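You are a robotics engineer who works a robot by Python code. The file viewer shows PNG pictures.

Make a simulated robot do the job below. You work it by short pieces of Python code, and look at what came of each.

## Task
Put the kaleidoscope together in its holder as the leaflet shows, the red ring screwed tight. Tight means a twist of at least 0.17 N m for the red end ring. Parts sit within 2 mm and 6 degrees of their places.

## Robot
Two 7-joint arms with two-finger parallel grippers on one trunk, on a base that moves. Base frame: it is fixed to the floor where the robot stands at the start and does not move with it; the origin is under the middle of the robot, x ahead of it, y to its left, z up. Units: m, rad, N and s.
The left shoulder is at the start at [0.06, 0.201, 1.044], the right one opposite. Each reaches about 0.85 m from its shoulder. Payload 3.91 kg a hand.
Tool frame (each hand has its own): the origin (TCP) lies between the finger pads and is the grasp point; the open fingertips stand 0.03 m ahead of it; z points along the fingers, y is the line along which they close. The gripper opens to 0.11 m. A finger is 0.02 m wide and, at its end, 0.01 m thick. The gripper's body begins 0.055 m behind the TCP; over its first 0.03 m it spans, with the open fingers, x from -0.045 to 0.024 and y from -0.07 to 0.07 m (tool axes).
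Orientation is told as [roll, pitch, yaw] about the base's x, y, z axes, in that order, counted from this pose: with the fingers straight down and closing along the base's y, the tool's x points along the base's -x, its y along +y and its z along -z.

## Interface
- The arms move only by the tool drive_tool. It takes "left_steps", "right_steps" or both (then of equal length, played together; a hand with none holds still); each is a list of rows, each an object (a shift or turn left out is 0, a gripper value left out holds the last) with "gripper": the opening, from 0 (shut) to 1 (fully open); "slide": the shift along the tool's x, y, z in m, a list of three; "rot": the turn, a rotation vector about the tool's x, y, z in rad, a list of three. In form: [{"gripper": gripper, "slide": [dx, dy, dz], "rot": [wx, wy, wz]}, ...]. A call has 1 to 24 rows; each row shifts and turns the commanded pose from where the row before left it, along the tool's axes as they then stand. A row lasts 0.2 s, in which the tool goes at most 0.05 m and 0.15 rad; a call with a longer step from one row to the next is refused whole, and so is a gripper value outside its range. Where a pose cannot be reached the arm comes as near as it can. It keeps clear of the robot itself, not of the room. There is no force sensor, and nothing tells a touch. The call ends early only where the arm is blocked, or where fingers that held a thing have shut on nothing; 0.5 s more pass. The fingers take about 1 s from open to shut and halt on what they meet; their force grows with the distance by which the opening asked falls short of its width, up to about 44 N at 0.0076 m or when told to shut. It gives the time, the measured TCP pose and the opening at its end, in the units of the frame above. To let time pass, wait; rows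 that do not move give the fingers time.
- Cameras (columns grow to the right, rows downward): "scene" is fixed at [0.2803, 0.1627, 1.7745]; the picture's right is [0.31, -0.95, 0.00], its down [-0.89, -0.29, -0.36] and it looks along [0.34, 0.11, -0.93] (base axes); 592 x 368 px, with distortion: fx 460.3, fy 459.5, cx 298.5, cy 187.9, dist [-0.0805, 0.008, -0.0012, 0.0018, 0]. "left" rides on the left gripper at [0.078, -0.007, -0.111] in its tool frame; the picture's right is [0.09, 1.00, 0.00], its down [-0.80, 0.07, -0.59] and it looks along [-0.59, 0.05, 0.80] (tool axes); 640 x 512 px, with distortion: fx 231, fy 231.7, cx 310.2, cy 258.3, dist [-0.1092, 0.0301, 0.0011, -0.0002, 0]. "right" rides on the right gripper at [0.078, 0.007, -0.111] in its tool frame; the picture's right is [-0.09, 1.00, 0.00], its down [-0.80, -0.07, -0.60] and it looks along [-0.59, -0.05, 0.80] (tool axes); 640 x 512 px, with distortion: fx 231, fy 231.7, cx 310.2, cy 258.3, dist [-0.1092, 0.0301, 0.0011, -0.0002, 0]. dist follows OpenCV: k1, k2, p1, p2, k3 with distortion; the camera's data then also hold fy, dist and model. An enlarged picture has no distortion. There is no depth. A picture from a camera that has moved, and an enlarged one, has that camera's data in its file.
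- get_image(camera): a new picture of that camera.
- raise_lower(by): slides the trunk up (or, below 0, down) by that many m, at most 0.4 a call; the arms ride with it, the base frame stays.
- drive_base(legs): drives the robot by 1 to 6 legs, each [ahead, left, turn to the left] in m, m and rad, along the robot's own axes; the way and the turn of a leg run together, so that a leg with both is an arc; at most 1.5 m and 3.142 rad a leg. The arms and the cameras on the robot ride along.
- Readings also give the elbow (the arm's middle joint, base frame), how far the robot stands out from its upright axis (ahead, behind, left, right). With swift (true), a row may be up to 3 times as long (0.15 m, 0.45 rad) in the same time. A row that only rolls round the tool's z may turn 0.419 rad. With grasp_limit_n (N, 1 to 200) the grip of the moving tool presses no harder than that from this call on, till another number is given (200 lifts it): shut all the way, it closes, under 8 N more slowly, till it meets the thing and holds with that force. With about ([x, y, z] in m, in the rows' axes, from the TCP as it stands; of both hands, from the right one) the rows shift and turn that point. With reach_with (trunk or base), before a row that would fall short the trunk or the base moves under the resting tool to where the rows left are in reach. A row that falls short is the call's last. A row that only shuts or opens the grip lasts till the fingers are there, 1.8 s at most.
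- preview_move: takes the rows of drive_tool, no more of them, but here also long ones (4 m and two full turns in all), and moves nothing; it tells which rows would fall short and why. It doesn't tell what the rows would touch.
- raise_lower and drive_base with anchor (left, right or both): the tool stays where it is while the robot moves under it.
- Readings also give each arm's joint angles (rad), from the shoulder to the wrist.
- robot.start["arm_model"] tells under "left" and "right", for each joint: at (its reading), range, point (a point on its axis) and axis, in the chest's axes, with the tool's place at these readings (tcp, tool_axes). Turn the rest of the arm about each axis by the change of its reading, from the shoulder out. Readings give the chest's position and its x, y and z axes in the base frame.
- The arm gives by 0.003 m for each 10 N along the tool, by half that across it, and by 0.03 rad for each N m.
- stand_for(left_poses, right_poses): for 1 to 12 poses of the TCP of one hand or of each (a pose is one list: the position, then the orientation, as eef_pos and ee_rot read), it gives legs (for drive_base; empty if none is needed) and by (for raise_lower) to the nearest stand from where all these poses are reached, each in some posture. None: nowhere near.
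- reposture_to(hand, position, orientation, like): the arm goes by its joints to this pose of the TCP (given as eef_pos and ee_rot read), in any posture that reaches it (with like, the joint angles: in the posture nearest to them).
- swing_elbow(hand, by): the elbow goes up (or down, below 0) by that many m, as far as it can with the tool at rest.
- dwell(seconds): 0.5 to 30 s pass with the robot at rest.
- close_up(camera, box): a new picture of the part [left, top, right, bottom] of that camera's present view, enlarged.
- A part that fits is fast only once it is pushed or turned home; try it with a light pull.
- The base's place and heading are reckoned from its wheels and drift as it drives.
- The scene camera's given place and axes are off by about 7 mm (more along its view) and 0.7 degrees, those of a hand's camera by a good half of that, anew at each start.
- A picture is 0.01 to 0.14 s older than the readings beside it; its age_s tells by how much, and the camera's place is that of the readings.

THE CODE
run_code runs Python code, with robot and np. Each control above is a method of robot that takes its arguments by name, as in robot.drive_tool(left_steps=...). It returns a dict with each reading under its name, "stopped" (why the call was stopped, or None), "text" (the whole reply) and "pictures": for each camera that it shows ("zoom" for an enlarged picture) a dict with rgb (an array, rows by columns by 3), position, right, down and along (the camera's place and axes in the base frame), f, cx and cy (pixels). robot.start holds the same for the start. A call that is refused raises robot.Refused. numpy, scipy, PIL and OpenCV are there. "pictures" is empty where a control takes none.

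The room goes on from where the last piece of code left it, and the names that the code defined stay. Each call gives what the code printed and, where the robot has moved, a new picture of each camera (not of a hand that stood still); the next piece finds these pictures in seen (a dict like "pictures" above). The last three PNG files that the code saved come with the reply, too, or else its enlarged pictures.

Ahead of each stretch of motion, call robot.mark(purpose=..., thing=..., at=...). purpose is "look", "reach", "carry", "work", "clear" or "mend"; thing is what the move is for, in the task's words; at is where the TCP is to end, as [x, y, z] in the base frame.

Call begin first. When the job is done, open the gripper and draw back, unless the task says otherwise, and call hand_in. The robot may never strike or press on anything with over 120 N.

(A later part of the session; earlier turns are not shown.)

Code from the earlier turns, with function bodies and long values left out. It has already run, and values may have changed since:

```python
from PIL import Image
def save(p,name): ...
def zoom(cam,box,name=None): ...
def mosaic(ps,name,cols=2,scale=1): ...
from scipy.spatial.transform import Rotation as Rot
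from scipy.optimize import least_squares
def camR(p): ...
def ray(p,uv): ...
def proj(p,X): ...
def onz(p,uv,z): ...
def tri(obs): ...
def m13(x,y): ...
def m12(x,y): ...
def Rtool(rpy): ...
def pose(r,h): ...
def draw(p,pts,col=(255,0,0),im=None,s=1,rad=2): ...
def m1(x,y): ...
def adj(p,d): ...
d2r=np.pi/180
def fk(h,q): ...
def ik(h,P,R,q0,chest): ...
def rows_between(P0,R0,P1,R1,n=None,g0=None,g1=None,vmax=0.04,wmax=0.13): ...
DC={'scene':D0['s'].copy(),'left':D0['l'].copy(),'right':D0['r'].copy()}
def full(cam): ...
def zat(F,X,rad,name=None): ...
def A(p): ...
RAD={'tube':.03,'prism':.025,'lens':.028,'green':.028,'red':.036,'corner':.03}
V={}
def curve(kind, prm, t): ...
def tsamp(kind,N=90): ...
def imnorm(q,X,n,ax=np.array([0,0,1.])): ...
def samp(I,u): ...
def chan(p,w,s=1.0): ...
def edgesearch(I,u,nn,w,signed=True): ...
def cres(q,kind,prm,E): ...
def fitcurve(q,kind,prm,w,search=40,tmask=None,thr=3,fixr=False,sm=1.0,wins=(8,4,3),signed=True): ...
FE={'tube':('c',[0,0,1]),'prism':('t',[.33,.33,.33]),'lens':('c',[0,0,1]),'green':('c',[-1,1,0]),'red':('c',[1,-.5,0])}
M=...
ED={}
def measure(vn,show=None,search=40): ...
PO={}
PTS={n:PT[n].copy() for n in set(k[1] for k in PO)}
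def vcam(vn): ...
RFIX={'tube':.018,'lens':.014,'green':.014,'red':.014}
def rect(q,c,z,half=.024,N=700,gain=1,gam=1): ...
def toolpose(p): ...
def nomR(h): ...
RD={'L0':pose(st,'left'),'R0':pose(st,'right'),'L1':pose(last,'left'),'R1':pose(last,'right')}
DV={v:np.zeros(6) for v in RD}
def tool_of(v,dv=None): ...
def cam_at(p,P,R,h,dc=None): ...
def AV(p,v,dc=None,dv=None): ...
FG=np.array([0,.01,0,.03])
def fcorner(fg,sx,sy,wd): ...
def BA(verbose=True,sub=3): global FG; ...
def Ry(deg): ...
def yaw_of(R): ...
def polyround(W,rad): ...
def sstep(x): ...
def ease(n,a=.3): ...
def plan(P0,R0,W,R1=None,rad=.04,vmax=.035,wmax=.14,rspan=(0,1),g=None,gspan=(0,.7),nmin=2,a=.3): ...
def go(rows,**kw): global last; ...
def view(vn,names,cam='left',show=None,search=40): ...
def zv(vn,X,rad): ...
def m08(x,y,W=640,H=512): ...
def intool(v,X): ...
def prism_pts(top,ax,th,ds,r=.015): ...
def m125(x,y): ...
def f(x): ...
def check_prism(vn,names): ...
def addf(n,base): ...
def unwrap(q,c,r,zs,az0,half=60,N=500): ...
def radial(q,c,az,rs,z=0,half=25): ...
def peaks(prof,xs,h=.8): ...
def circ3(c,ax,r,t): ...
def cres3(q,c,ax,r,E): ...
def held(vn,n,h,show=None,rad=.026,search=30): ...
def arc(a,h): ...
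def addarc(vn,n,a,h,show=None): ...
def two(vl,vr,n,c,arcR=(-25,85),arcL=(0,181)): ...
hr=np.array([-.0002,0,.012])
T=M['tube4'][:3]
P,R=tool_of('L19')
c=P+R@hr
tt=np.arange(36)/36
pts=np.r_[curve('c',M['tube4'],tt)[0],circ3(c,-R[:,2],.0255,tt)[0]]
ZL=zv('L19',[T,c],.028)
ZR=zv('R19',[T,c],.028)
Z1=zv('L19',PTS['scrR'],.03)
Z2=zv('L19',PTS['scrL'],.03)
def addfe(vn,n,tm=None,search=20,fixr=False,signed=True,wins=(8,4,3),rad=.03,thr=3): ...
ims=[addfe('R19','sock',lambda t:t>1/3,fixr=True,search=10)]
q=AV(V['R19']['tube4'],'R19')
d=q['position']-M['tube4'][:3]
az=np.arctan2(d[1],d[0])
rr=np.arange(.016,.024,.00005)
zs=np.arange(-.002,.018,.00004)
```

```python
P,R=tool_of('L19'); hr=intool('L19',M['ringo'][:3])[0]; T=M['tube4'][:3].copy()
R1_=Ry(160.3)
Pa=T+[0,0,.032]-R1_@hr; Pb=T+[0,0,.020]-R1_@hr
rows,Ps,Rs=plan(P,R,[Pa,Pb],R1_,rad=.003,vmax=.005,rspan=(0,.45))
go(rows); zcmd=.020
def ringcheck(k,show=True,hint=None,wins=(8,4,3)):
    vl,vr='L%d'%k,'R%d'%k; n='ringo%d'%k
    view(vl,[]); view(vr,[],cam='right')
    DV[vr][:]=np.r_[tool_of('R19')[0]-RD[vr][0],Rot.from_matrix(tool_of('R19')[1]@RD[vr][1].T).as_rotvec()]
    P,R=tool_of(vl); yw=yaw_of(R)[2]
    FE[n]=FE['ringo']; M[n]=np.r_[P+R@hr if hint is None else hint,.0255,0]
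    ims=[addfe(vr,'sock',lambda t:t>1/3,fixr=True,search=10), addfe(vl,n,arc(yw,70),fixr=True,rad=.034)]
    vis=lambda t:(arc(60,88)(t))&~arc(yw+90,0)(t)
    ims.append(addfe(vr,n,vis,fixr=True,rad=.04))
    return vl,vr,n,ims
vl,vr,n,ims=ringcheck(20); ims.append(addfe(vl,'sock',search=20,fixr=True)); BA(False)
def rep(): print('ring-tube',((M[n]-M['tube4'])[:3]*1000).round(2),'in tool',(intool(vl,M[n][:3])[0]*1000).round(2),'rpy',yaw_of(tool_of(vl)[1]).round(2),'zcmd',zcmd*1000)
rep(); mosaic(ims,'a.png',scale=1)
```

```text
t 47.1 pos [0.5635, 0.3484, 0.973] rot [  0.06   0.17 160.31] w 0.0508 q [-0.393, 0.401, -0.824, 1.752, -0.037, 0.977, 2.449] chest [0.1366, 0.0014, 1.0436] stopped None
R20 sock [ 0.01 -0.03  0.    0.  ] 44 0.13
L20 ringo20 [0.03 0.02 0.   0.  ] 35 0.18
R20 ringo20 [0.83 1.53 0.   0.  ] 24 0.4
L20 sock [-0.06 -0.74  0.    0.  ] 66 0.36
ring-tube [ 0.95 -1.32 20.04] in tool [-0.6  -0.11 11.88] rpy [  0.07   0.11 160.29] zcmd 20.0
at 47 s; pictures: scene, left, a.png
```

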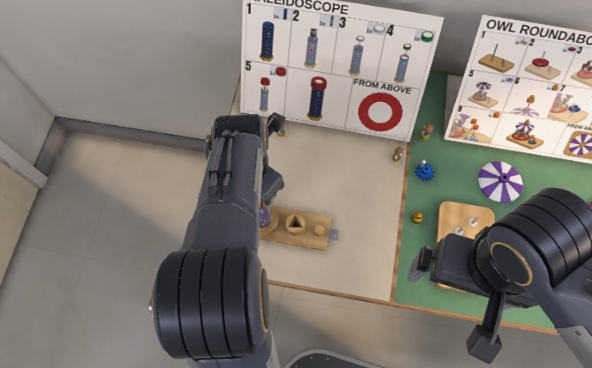

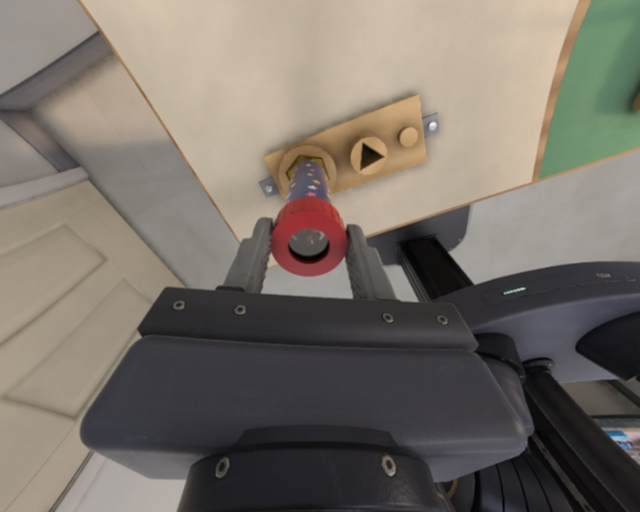

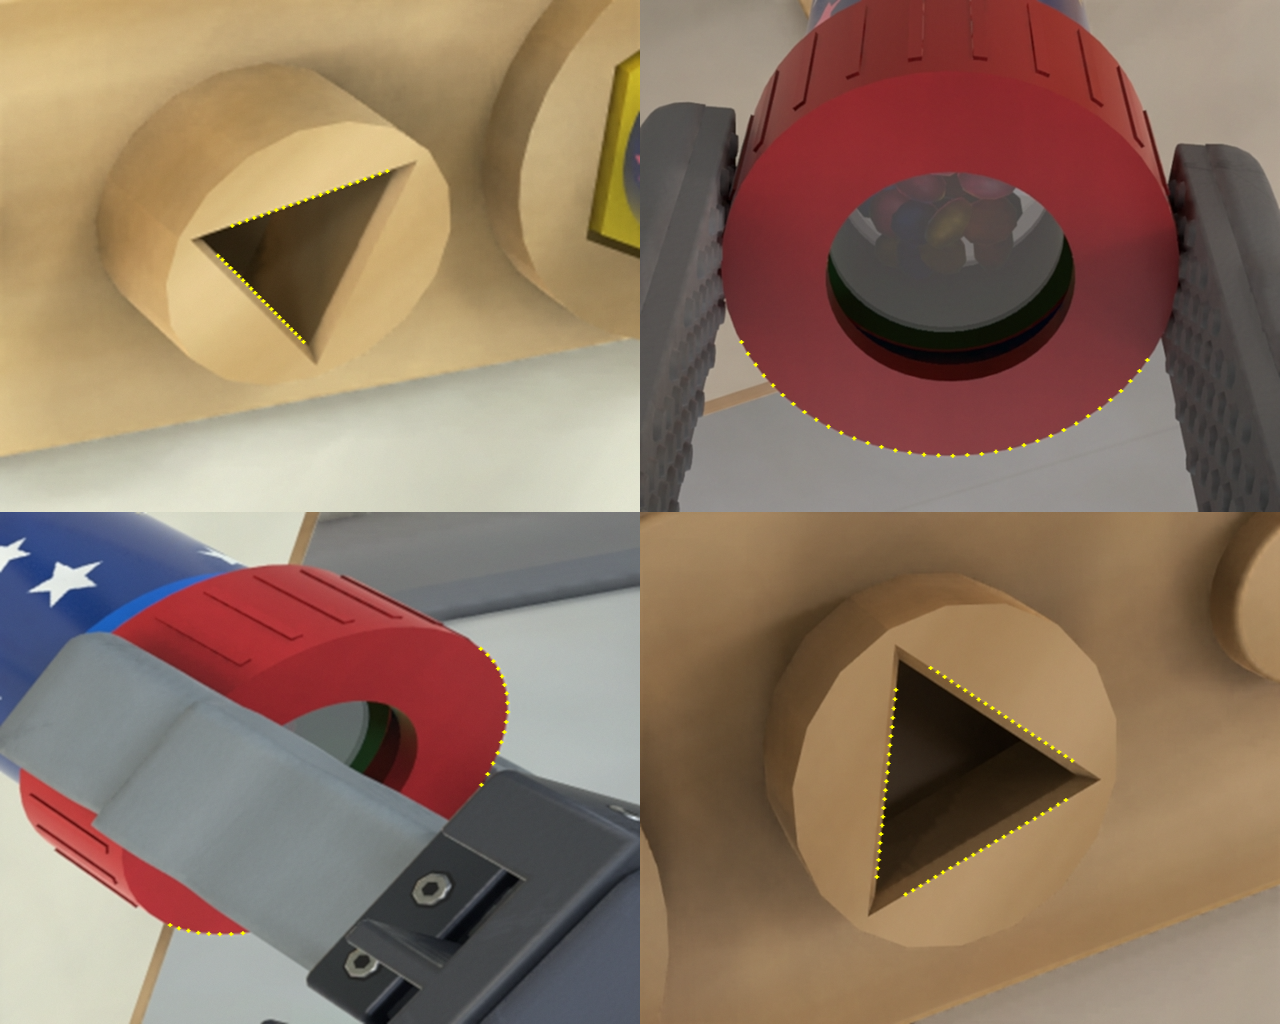

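```python
for v in('L19','L20'):
    q=AV(V[v]['sock'],v); prm,E,rms=fitcurve(q,'t',M['sock'],FE['sock'][1],search=10,tmask=lambda t:t>1/3,fixr=True); ED[v,'sock']=E
BA(False); rep()
P,R=tool_of(vl); off=(M[n]-M['tube4'])[:3]
d=np.r_[-off[:2]*.85,0]
rows,Ps,Rs=plan(P,R,[P+d+[0,0,-.001],P+d+[0,0,-.0048]],R,rad=.001,vmax=.002)
robot.mark(purpose='work',thing='red end ring',at=[float(x) for x in Ps[-1]])
go(rows); zcmd-=.0048
def rc(k):
    global vl,vr,n
    vl,vr,n,ims=ringcheck(k)
    try: ims.append(addfe(vl,'sock',lambda t:t>1/3,search=20,fixr=True))
    except Exception as e: print(e)
    if (vl,'sock') in ED and len(ED[vl,'sock'])<36: ED.pop((vl,'sock'))
    BA(False); rep(); mosaic(ims,'a.png',scale=.9)
rc(21)
```

```text
ring-tube [ 0.9  -1.69 20.13] in tool [-0.71 -0.08 12.23] rpy [  0.13   0.22 160.32] zcmd 20.0
t 48.1 pos [0.5632, 0.35, 0.9727] rot [  0.29   0.4  160.31] w 0.0509 q [-0.387, 0.4, -0.822, 1.752, -0.033, 0.972, 2.44] chest [0.1358, 0.0002, 1.0447] stopped None
R21 sock [0.15 0.44 0.   0.  ] 44 0.15
L21 ringo21 [-0.04 -0.07  0.    0.  ] 35 0.17
R21 ringo21 [0.75 1.22 0.   0.  ] 26 0.42
L21 sock [-0.21  0.14  0.    0.  ] 44 0.04
ring-tube [ 0.58 -0.97 19.95] in tool [-0.47 -0.02 11.79] rpy [  0.22   0.43 160.25] zcmd 15.200000000000001
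at 48 s; pictures: scene, a.png
```

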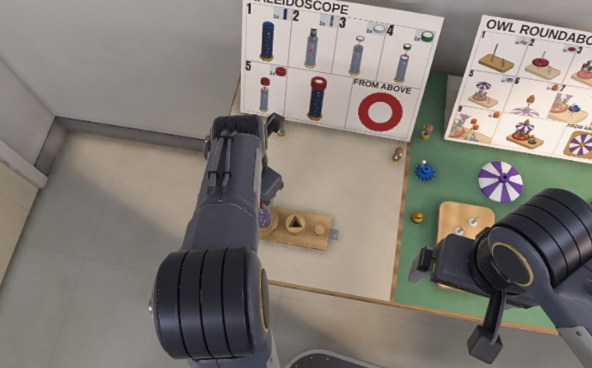

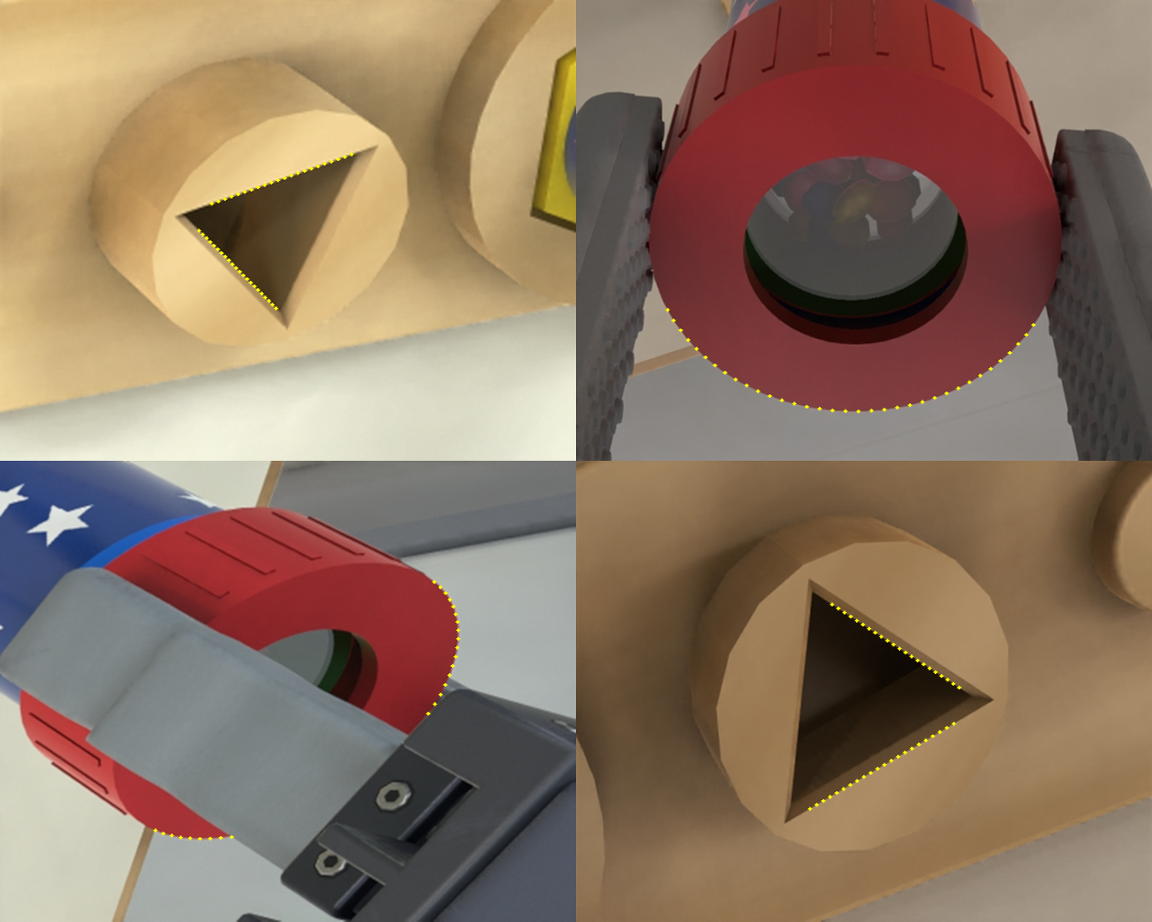

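```python
def inring(vl,n,zg):
    q=AV(V[vl][n],vl); yw=yaw_of(tool_of(vl)[1])[2]
    prm,E,rms=fitcurve(q,'c',np.r_[M[n][:2],zg,.01397,0],[-1,0,-1],search=12,tmask=arc(yw,55),fixr=True,thr=1.5)
    print('green rel ring',((prm[:2]-M[n][:2])*1000).round(2),len(E),round(rms,2))
    pi,Ei,_=fitcurve(q,'c',np.r_[M[n][:3],.01397,0],[1,-.5,0],search=8); Eo=ED[vl,n]; qr=AV(V[vr][n],vr)
    s=least_squares(lambda x:np.r_[cres3(q,x[:3],np.r_[x[3:5],1],x[5],Ei),cres3(q,x[:3],np.r_[x[3:5],1],.0255,Eo),cres3(qr,x[:3],np.r_[x[3:5],1],.0255,ED[vr,n])],np.r_[M[n][:3],0,0,.014],x_scale=.001,loss='cauchy',f_scale=.5)
    print('ring',((s.x[:3]-M['tube4'][:3])*1000).round(2),'tilt',(s.x[3:5]/d2r).round(2))
inring(vl,n,M['green2'][2]); print('green rel tube before',(M['green2']-M['tube4'])[:2]*1000)
def roll(deg,step=.33,a=.15,g=None):
    for nn in range(2,60):
        u=ease(nn,a)
        if np.diff(u).max()*abs(deg)*d2r<=step: break
    return [dict({'rot':[0,0,float(x*deg*d2r)]},**({} if g is None else {'gripper':g})) for x in np.diff(u)]
rows=roll(320); print(len(rows))
print(robot.preview_move(left_steps=rows,about=[-.0006,-.0001,.02])['text'])
```

```text
green rel ring [0.14 0.52] 28 0.08
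ring [ 0.56 -0.91 19.98] tilt [-0.1   0.26]
green rel tube before [-0.3425  0.529 ]
20
every row is in reach
at 48 s; pictures: scene
```

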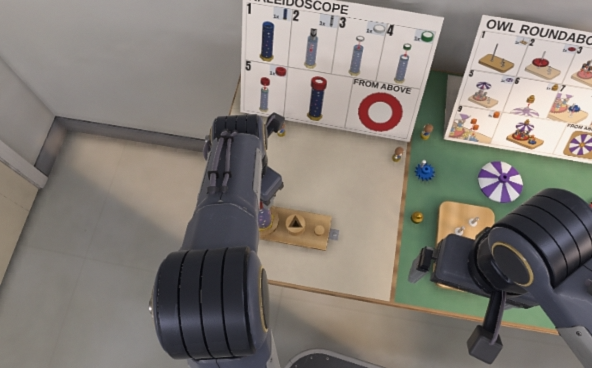

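```python
robot.mark(purpose='work',thing='red end ring',at=[0.5625,0.350,0.970])
go(rows,about=[-.0006,-.0001,.02])
rc(22); inring(vl,n,M['green2'][2])
```

```text
t 52.4 pos [0.5638, 0.3505, 0.9698] rot [   0.29   -0.06 -159.68] w 0.0506 q [0.401, 0.312, 0.182, 1.752, -0.457, 1.045, -2.793] chest [0.1372, 0.0012, 1.0429] stopped None
R22 sock [ 0.15 -0.1   0.    0.  ] 44 0.09
L22 ringo22 [-1.13 -0.59  0.    0.  ] 34 0.36
R22 ringo22 [0.81 2.26 0.   0.  ] 32 0.42
L22 sock [ 0.2 -1.2  0.   0. ] 44 0.06
ring-tube [ 0.53 -0.02 17.74] in tool [-0.96 -0.05 10.91] rpy [   0.12   -0.09 -159.73] zcmd 15.200000000000001
green rel ring [0.64 0.82] 28 0.15
ring [ 0.71  0.09 17.76] tilt [0.38 0.27]
at 52 s; pictures: scene, left, a.png
```

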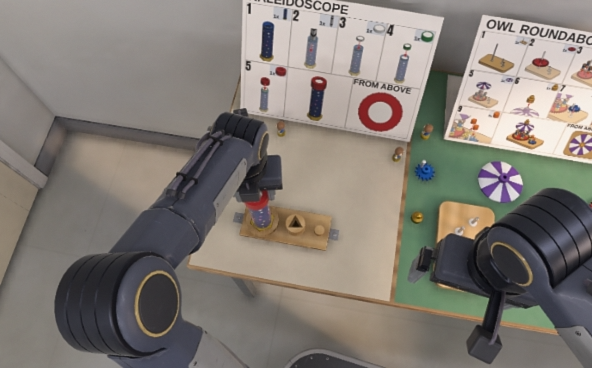

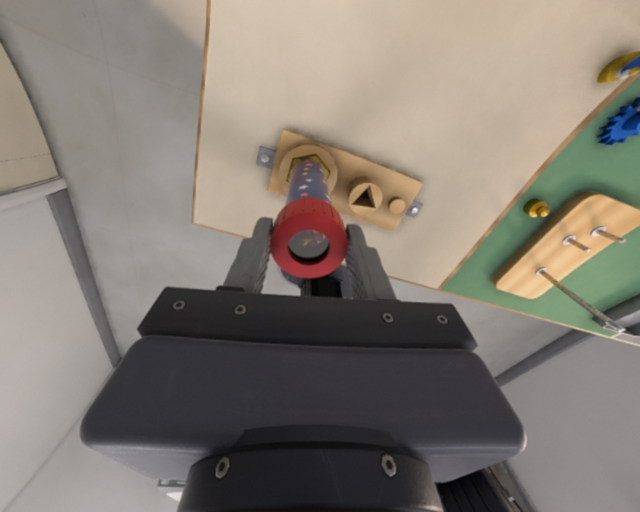

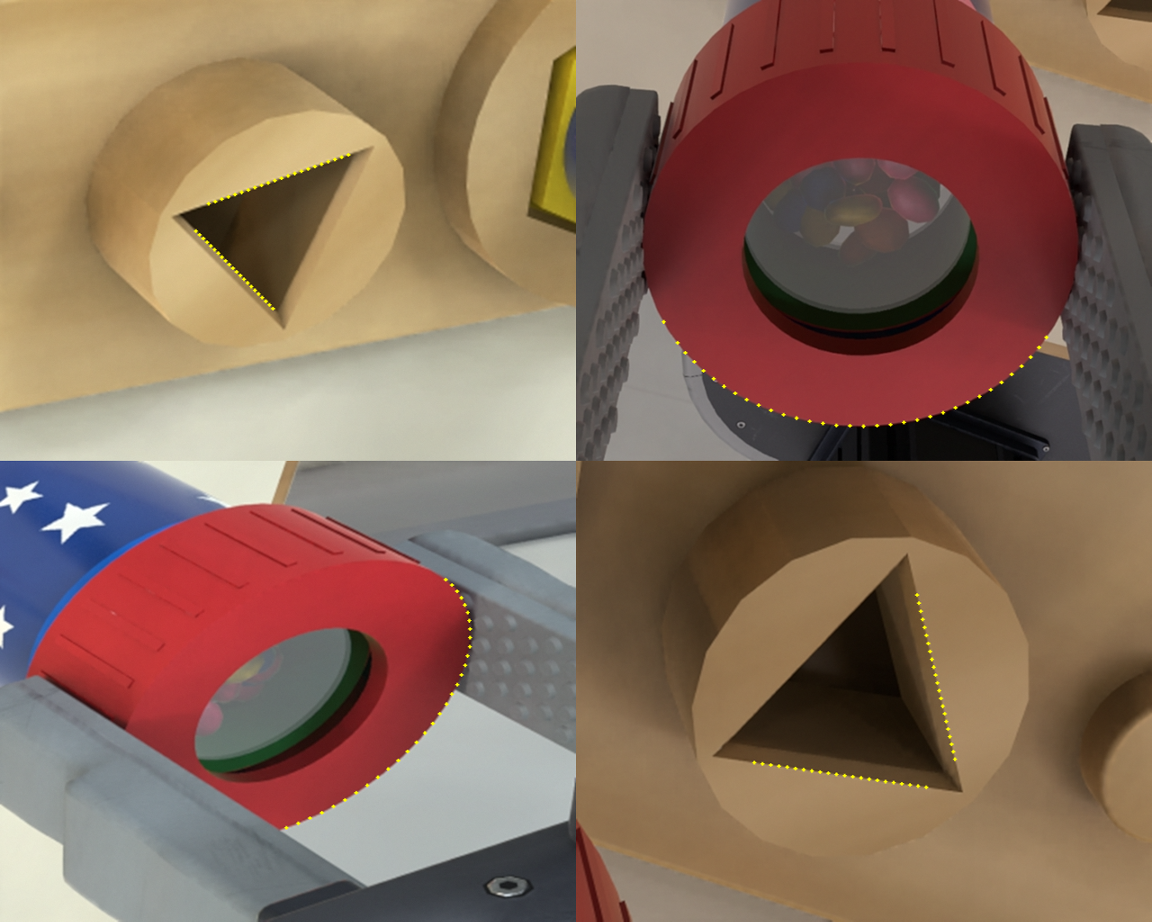

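```python
AB=[-.0006,-.0001,.02]
robot.mark(purpose='work',thing='red end ring',at=[0.5625,0.350,0.967])
go([{'gripper':0.56}]+roll(-325,step=.40,a=.12),about=AB)
hr=np.array([-.0006,0,.0097])
rc(23)
```

```text
t 56.6 pos [0.5626, 0.3513, 0.9687] rot [  0.23   0.   165.41] w 0.0617 q [-0.367, 0.401, -0.799, 1.756, -0.044, 0.965, 2.539] chest [0.1375, 0.0012, 1.0429] stopped None
R23 sock [0.09 0.08 0.   0.  ] 44 0.09
L23 ringo23 [ 0.16 -0.21  0.    0.  ] 35 0.17
R23 ringo23 [ 1.14 -0.18  0.    0.  ] 17 0.34
L23 sock [-0.37  1.35  0.    0.  ] 44 0.0
ring-tube [ 0.43 -0.77 18.4 ] in tool [0.02 0.17 9.39] rpy [  0.27   0.1  165.34] zcmd 15.200000000000001
at 57 s; pictures: scene, left, a.png
```

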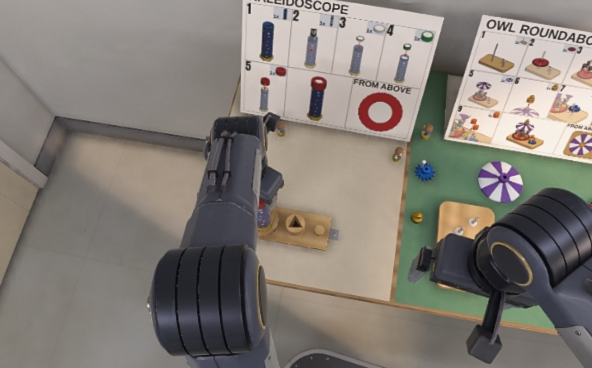

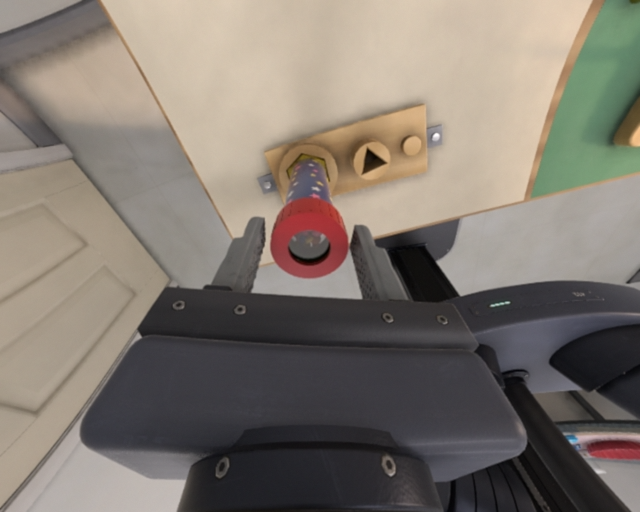

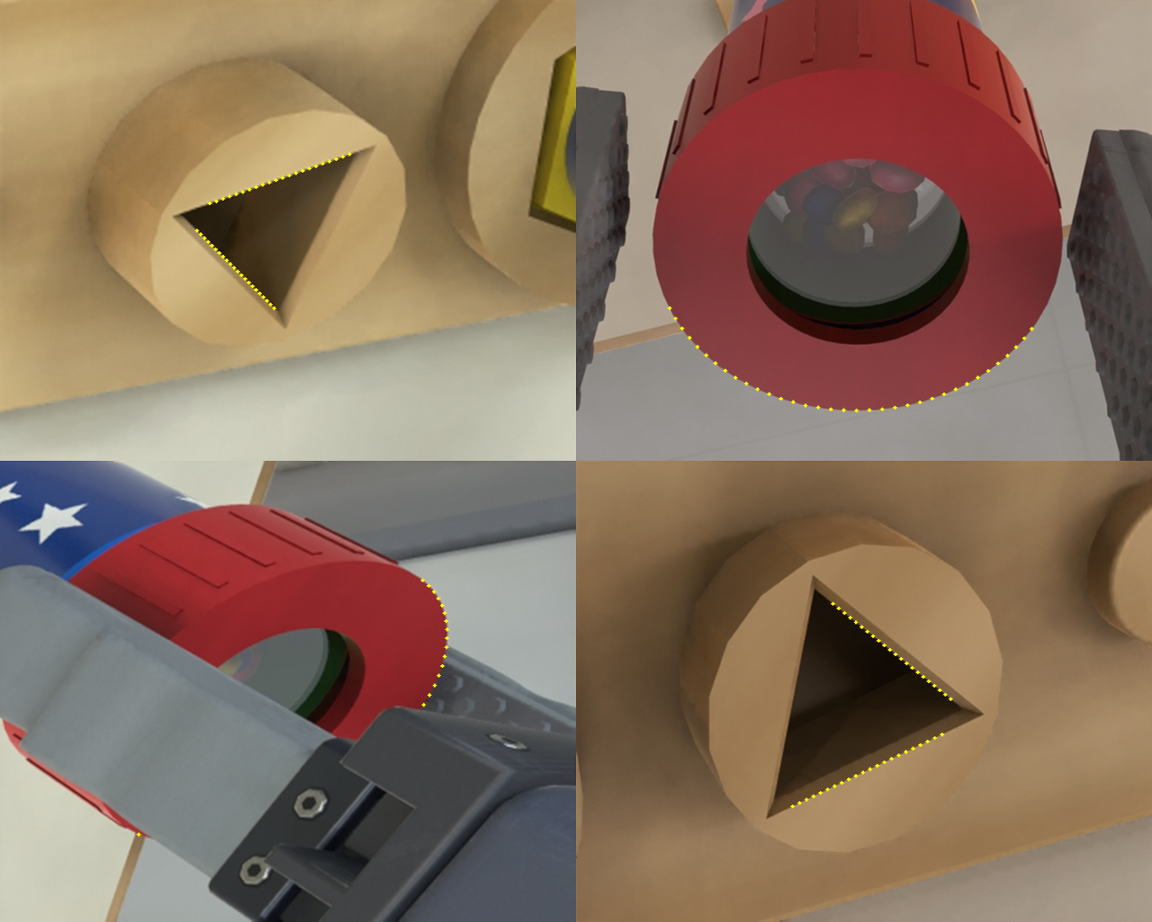

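```python
def screw(deg,dz,step=.33,a=.15):
    rows=roll(deg,step,a)
    for r_ in rows: r_['slide']=[0,0,float(dz*r_['rot'][2]/(deg*d2r))]
    return rows
AB=[-.0003,0,.02]
try:
    go([{'gripper':0.0}]+screw(325,.002),about=AB,grasp_limit_n=8)
except robot.Refused as e:
    print('refused',e)
    go([{'gripper':0.0},{'slide':[0,0,.0018]}]+roll(325),about=AB,grasp_limit_n=8)
rc(24); inring(vl,n,M['green2'][2])
```

```text
t 62.2 pos [0.5616, 0.3513, 0.9676] rot [   0.11   -0.23 -160.14] w 0.0503 q [0.421, 0.316, 0.204, 1.758, -0.469, 1.044, -2.787] chest [0.1374, 0.0013, 1.0428] stopped None
R24 sock [-0.01 -0.06  0.    0.  ] 44 0.13
L24 ringo24 [0.73 0.25 0.   0.  ] 35 0.24
R24 ringo24 [ 1.71 -0.03  0.    0.  ] 30 0.29
L24 sock [-1.85 -0.9   0.    0.  ] 44 0.11
ring-tube [ 0.77  0.52 16.05] in tool [ 0.36 -0.01  9.55] rpy [  -0.01   -0.23 -159.88] zcmd 15.200000000000001
green rel ring [0.53 0.7 ] 28 0.13
ring [ 0.92  0.65 16.08] tilt [0.31 0.32]
at 62 s; pictures: scene, left, a.png
```

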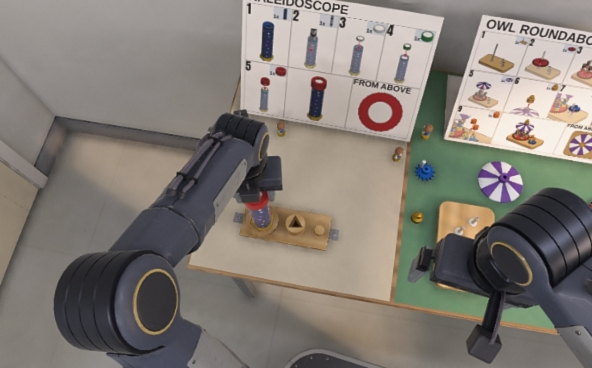

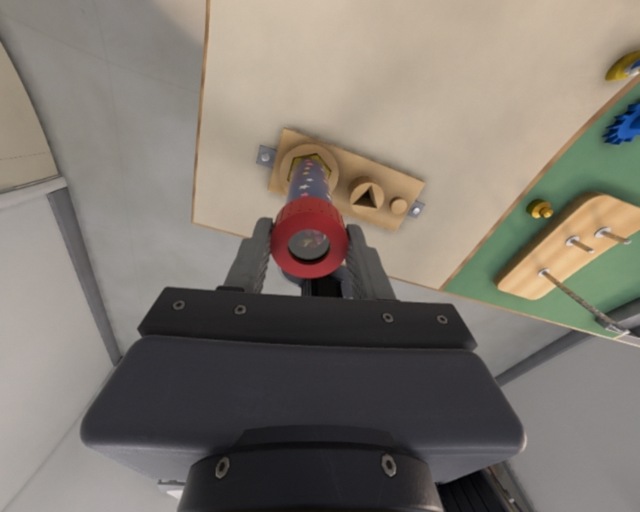

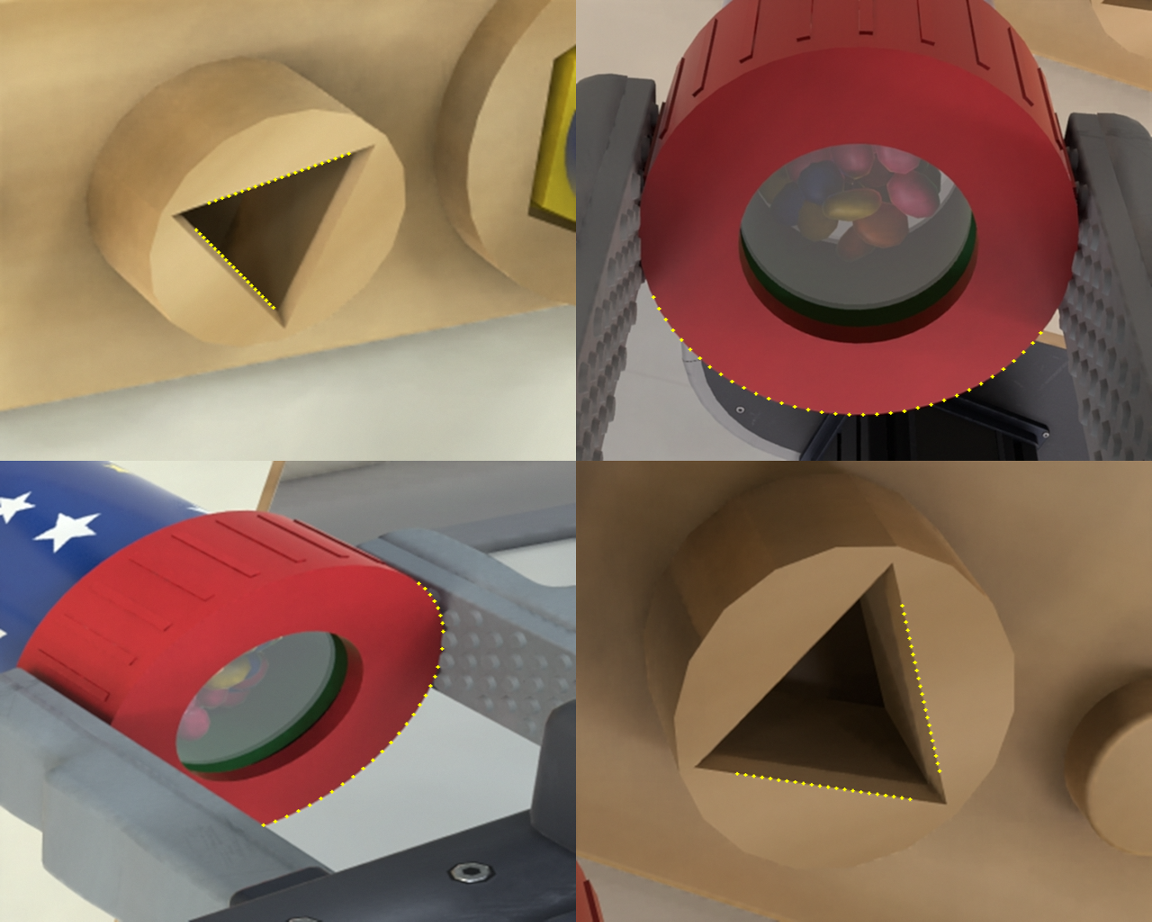

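```python
def ribs(vl,n):
    q=AV(zv(vl,M[n][:3]-[0,0,.008],.036),vl); yw=yaw_of(tool_of(vl)[1])[2]
    U=unwrap(q,M[n],.0258,np.arange(-.002,.026,.0001),(yw+180)*d2r,half=45,N=901); return U
RB={24:ribs(vl,n)}
robot.mark(purpose='work',thing='red end ring',at=[0.5625,0.350,0.965])
go([{'gripper':0.56}]+roll(-325,step=.40,a=.12),about=AB)
rc(25); RB[25]=ribs(vl,n)
assert np.linalg.norm(intool(vl,M[n][:3])[0][:2])<.002
go([{'gripper':0.0}]+screw(325,.0018),about=AB,grasp_limit_n=8)
rc(26); inring(vl,n,M['green2'][2]); RB[26]=ribs(vl,n)
mosaic([RB[k] for k in(24,25,26)],'b.png',cols=1)
```

```text
t 66.4 pos [0.5616, 0.3518, 0.9674] rot [  0.69   0.29 165.18] w 0.0614 q [-0.382, 0.415, -0.834, 1.758, -0.012, 0.962, 2.505] chest [0.1375, 0.0012, 1.0433] stopped None
R25 sock [0.08 0.15 0.   0.  ] 44 0.1
L25 ringo25 [ 0.4  -0.85  0.    0.  ] 35 0.23
R25 ringo25 [ 1.82 -0.82  0.    0.  ] 19 0.27
L25 sock [-0.69  0.41  0.    0.  ] 44 0.0
ring-tube [ 0.42 -0.57 16.58] in tool [0.55 0.68 9.19] rpy [  0.7    0.24 165.07] zcmd 15.200000000000001
t 71.8 pos [0.5632, 0.3521, 0.9648] rot [   0.34   -0.06 -159.8 ] w 0.0503 q [0.421, 0.321, 0.194, 1.758, -0.463, 1.031, -2.793] chest [0.1373, 0.0014, 1.0434] stopped None
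R26 sock [ 0.07 -0.17  0.    0.  ] 44 0.08
L26 ringo26 [-0.37 -0.29  0.    0.  ] 35 0.32
R26 ringo26 [0.86 1.14 0.   0.  ] 29 0.56
L26 sock [ 0.33 -0.58  0.    0.  ] 44 0.11
ring-tube [ 0.67  1.   14.59] in tool [-0.25  0.03  8.8 ] rpy [   0.17   -0.17 -159.76] zcmd 15.200000000000001
green rel ring [0.35 0.67] 28 0.11
ring [ 0.93  1.21 14.66] tilt [0.48 0.63]
at 72 s; pictures: scene, a.png, b.png
```

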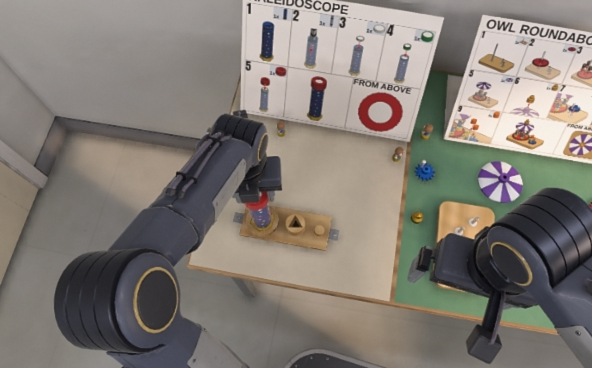

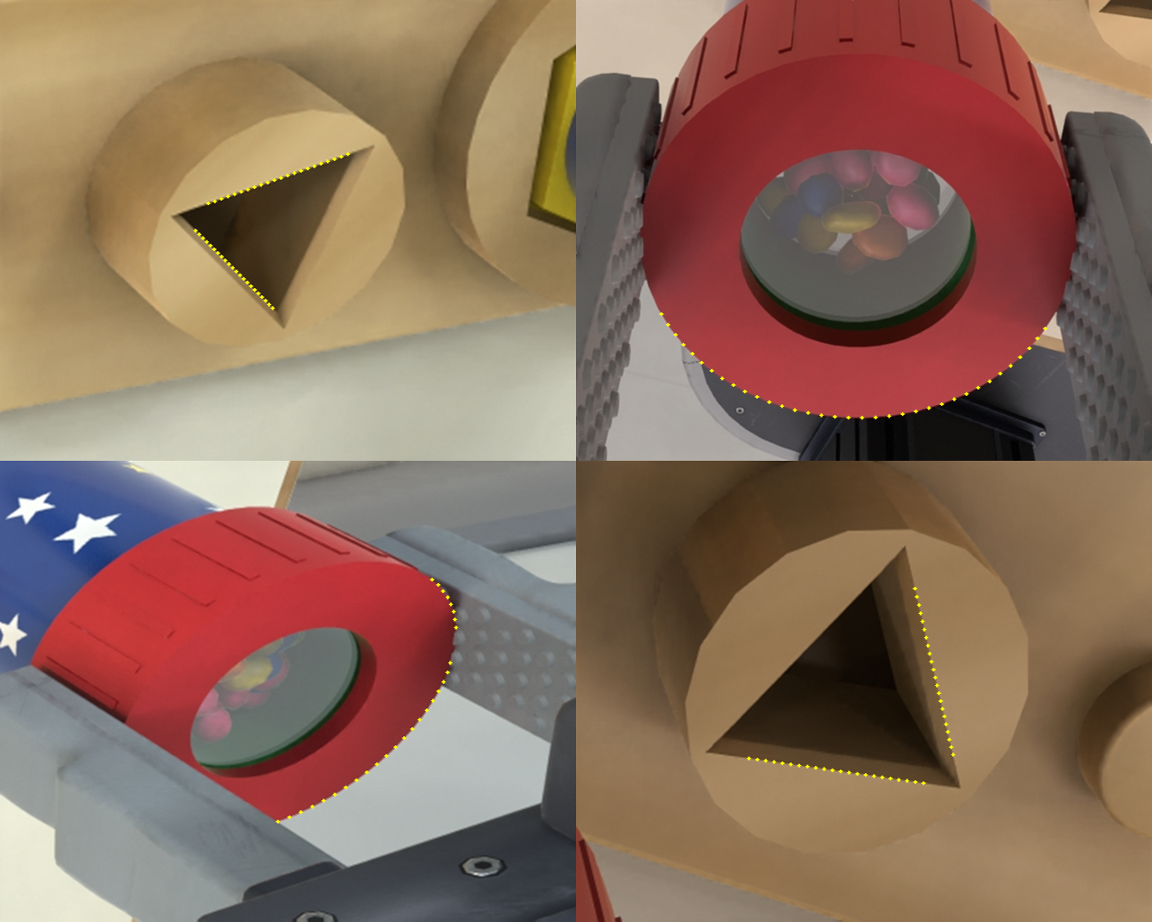

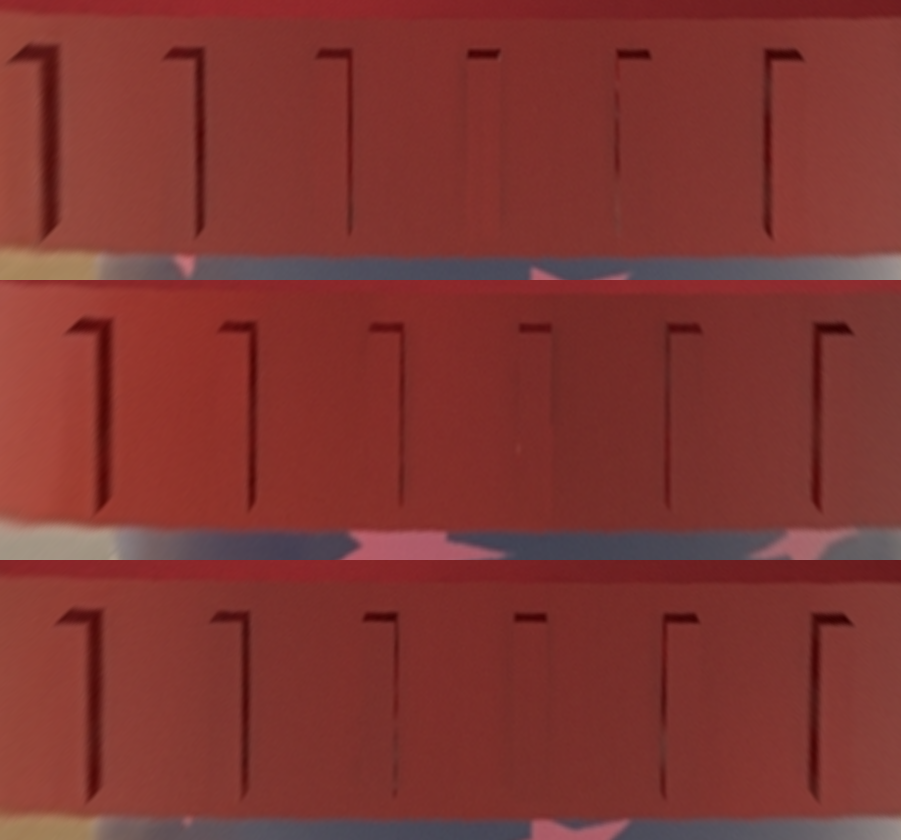

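```python
robot.mark(purpose='work',thing='red end ring',at=[0.5625,0.350,0.964])
go([{'gripper':0.56}]+roll(-332,step=.40,a=.12),about=AB)
hr=np.array([0,0,.009])
rc(27); RB[27]=ribs(vl,n)
assert np.linalg.norm(intool(vl,M[n][:3])[0][:2])<.002
go([{'gripper':0.0}]+screw(150,.0007),about=AB,grasp_limit_n=8)
rc(28); inring(vl,n,M['green2'][2]); RB[28]=ribs(vl,n)
mosaic([RB[k] for k in(27,28)],'b.png',cols=1)
```

```text
t 76.2 pos [0.5623, 0.3504, 0.9664] rot [  0.52   0.11 172.35] w 0.0614 q [-0.387, 0.422, -0.84, 1.761, -0.007, 0.953, 2.628] chest [0.1375, 0.0012, 1.0433] stopped None
R27 sock [0.11 0.11 0.   0.  ] 44 0.05
L27 ringo27 [-0.1  -0.05  0.    0.  ] 35 0.16
R27 ringo27 [-0.25 -0.84  0.    0.  ] 20 0.17
L27 sock [-1.33 -0.29  0.    0.  ] 44 0.26
ring-tube [ 0.6  -0.86 14.98] in tool [-0.28  0.05  9.27] rpy [  0.45   0.19 172.29] zcmd 15.200000000000001
t 79.8 pos [0.5621, 0.3516, 0.964] rot [-0.34  0.   22.52] w 0.0505 q [0.014, 0.325, -0.305, 1.765, -0.281, 0.977, 0.243] chest [0.1373, 0.0013, 1.0433] stopped None
R28 sock [ 0.16 -0.17  0.    0.  ] 44 0.09
L28 ringo28 [-0.88 -0.43  0.    0.  ] 35 0.29
R28 ringo28 [-0.33 -0.25  0.    0.  ] 28 0.39
L28 sock [-0.67  0.05  0.    0.  ] 44 0.09
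ring-tube [-0.22  0.32 13.4 ] in tool [ 0.47 -0.03  9.54] rpy [-0.36 -0.02 22.64] zcmd 15.200000000000001
green rel ring [-0.96 -0.38] 27 0.16
ring [-0.46  0.28 13.43] tilt [-0.66  0.01]
at 80 s; pictures: scene, left, a.png, b.png
```

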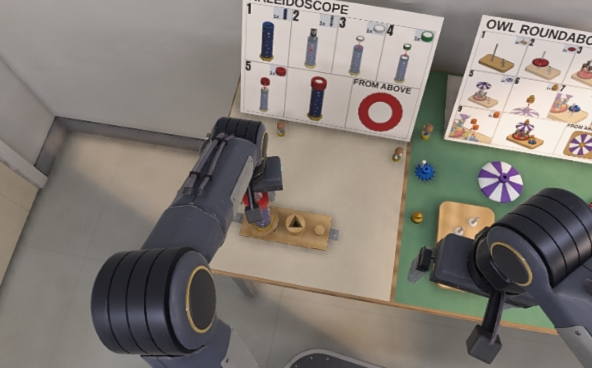

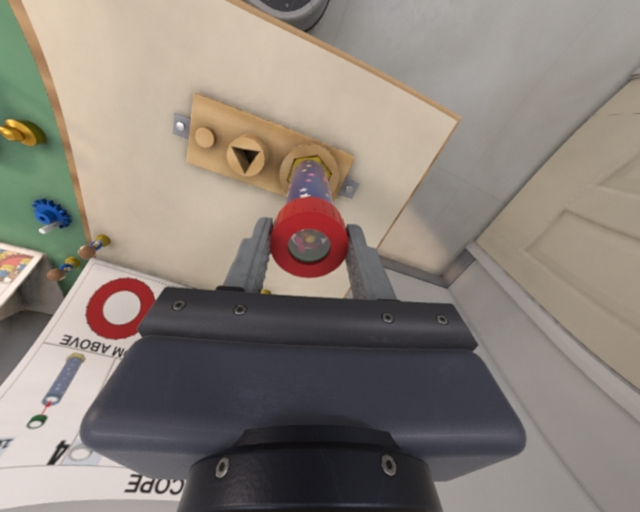

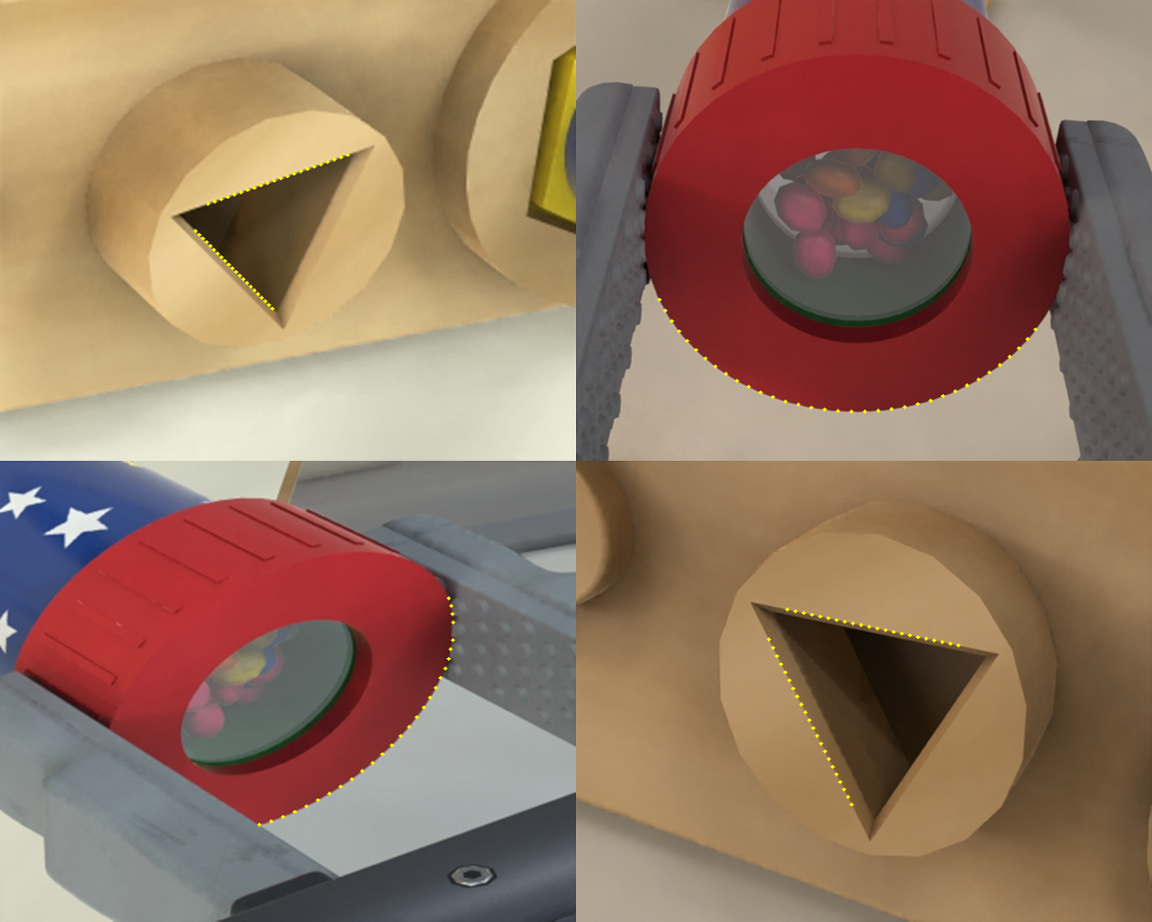

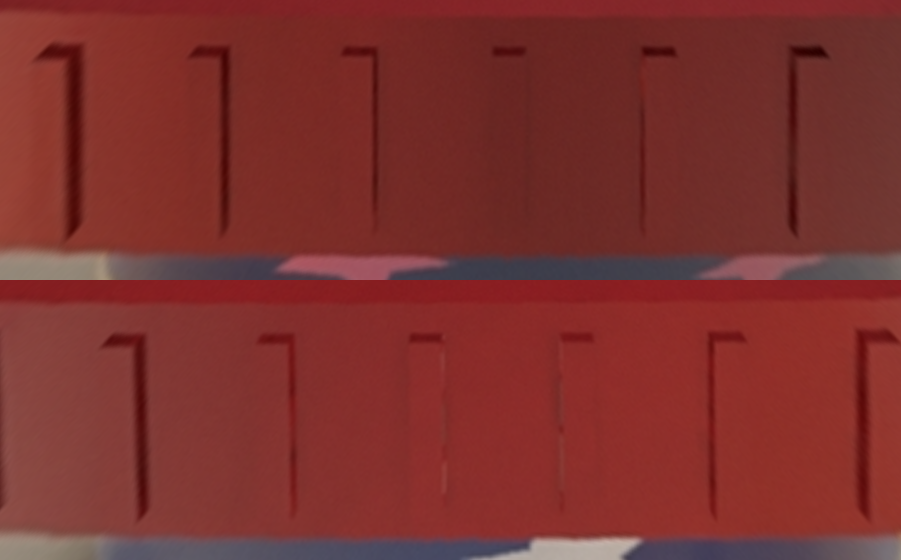

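```python
def ribphase(U):
    row=U[44:64].astype(float).sum(2); prof=row.min(0)/np.median(U[25:40].astype(float).sum(2),0); x=np.arange(901)*.1-45; k=np.abs(x)<30
    return np.angle(np.sum((1-prof[k])*np.exp(2j*np.pi*x[k]/15)))*15/2/np.pi
print({k:round(ribphase(U),2) for k,U in RB.items()})
LM=[PTS['scrR'],PTS['scrL'],PTS['corner'],M['sock'][:3],np.array([.7875,.0277,.79]),PTS['ball'],np.array([.809,.1,.8])]
def patches(vl): return [zv(vl,X,.03) for X in LM]
PA={28:patches('L28')}
robot.mark(purpose='work',thing='red end ring',at=[0.562,0.3515,0.964])
go([{'gripper':0.0}]+roll(12,step=.06,a=.2),about=[0,0,.02],grasp_limit_n=13)
rc(29); RB[29]=ribs(vl,n); PA[29]=patches('L29')
for k in (28,29): 
    yw=yaw_of(tool_of('L%d'%k)[1])[2]; print(k,'yaw',yw,'rib in hand',ribphase(RB[k]),'rib abs',(ribphase(RB[k])+yw)%15)
mosaic([RB[k] for k in(28,29)],'b.png',cols=1)
```

```text
{24: np.float64(3.35), 25: np.float64(-6.4), 26: np.float64(-6.97), 27: np.float64(5.93), 28: np.float64(-2.48)}
t 81.3 pos [0.5624, 0.3512, 0.9641] rot [-0.34  0.23 10.71] w 0.0507 q [0.045, 0.325, -0.269, 1.759, -0.293, 0.986, 0.045] chest [0.1375, 0.0012, 1.0433] stopped None
R29 sock [-0.02  0.    0.    0.  ] 44 0.11
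L29 ringo29 [-0.89 -0.32  0.    0.  ] 35 0.25
R29 ringo29 [-0.07  0.6   0.    0.  ] 29 0.39
L29 sock [-1.09 -0.48  0.    0.  ] 44 0.1
ring-tube [ 0.44  0.54 13.5 ] in tool [ 0.32 -0.13  9.61] rpy [-0.37  0.14 10.78] zcmd 15.200000000000001
28 yaw 22.628997836252996 rib in hand -2.4831543885567298 rib abs 5.145843447696265
29 yaw 10.78391679739795 rib in hand -5.43856035105416 rib abs 5.34535644634379
at 81 s; pictures: scene, left, a.png, b.png
```

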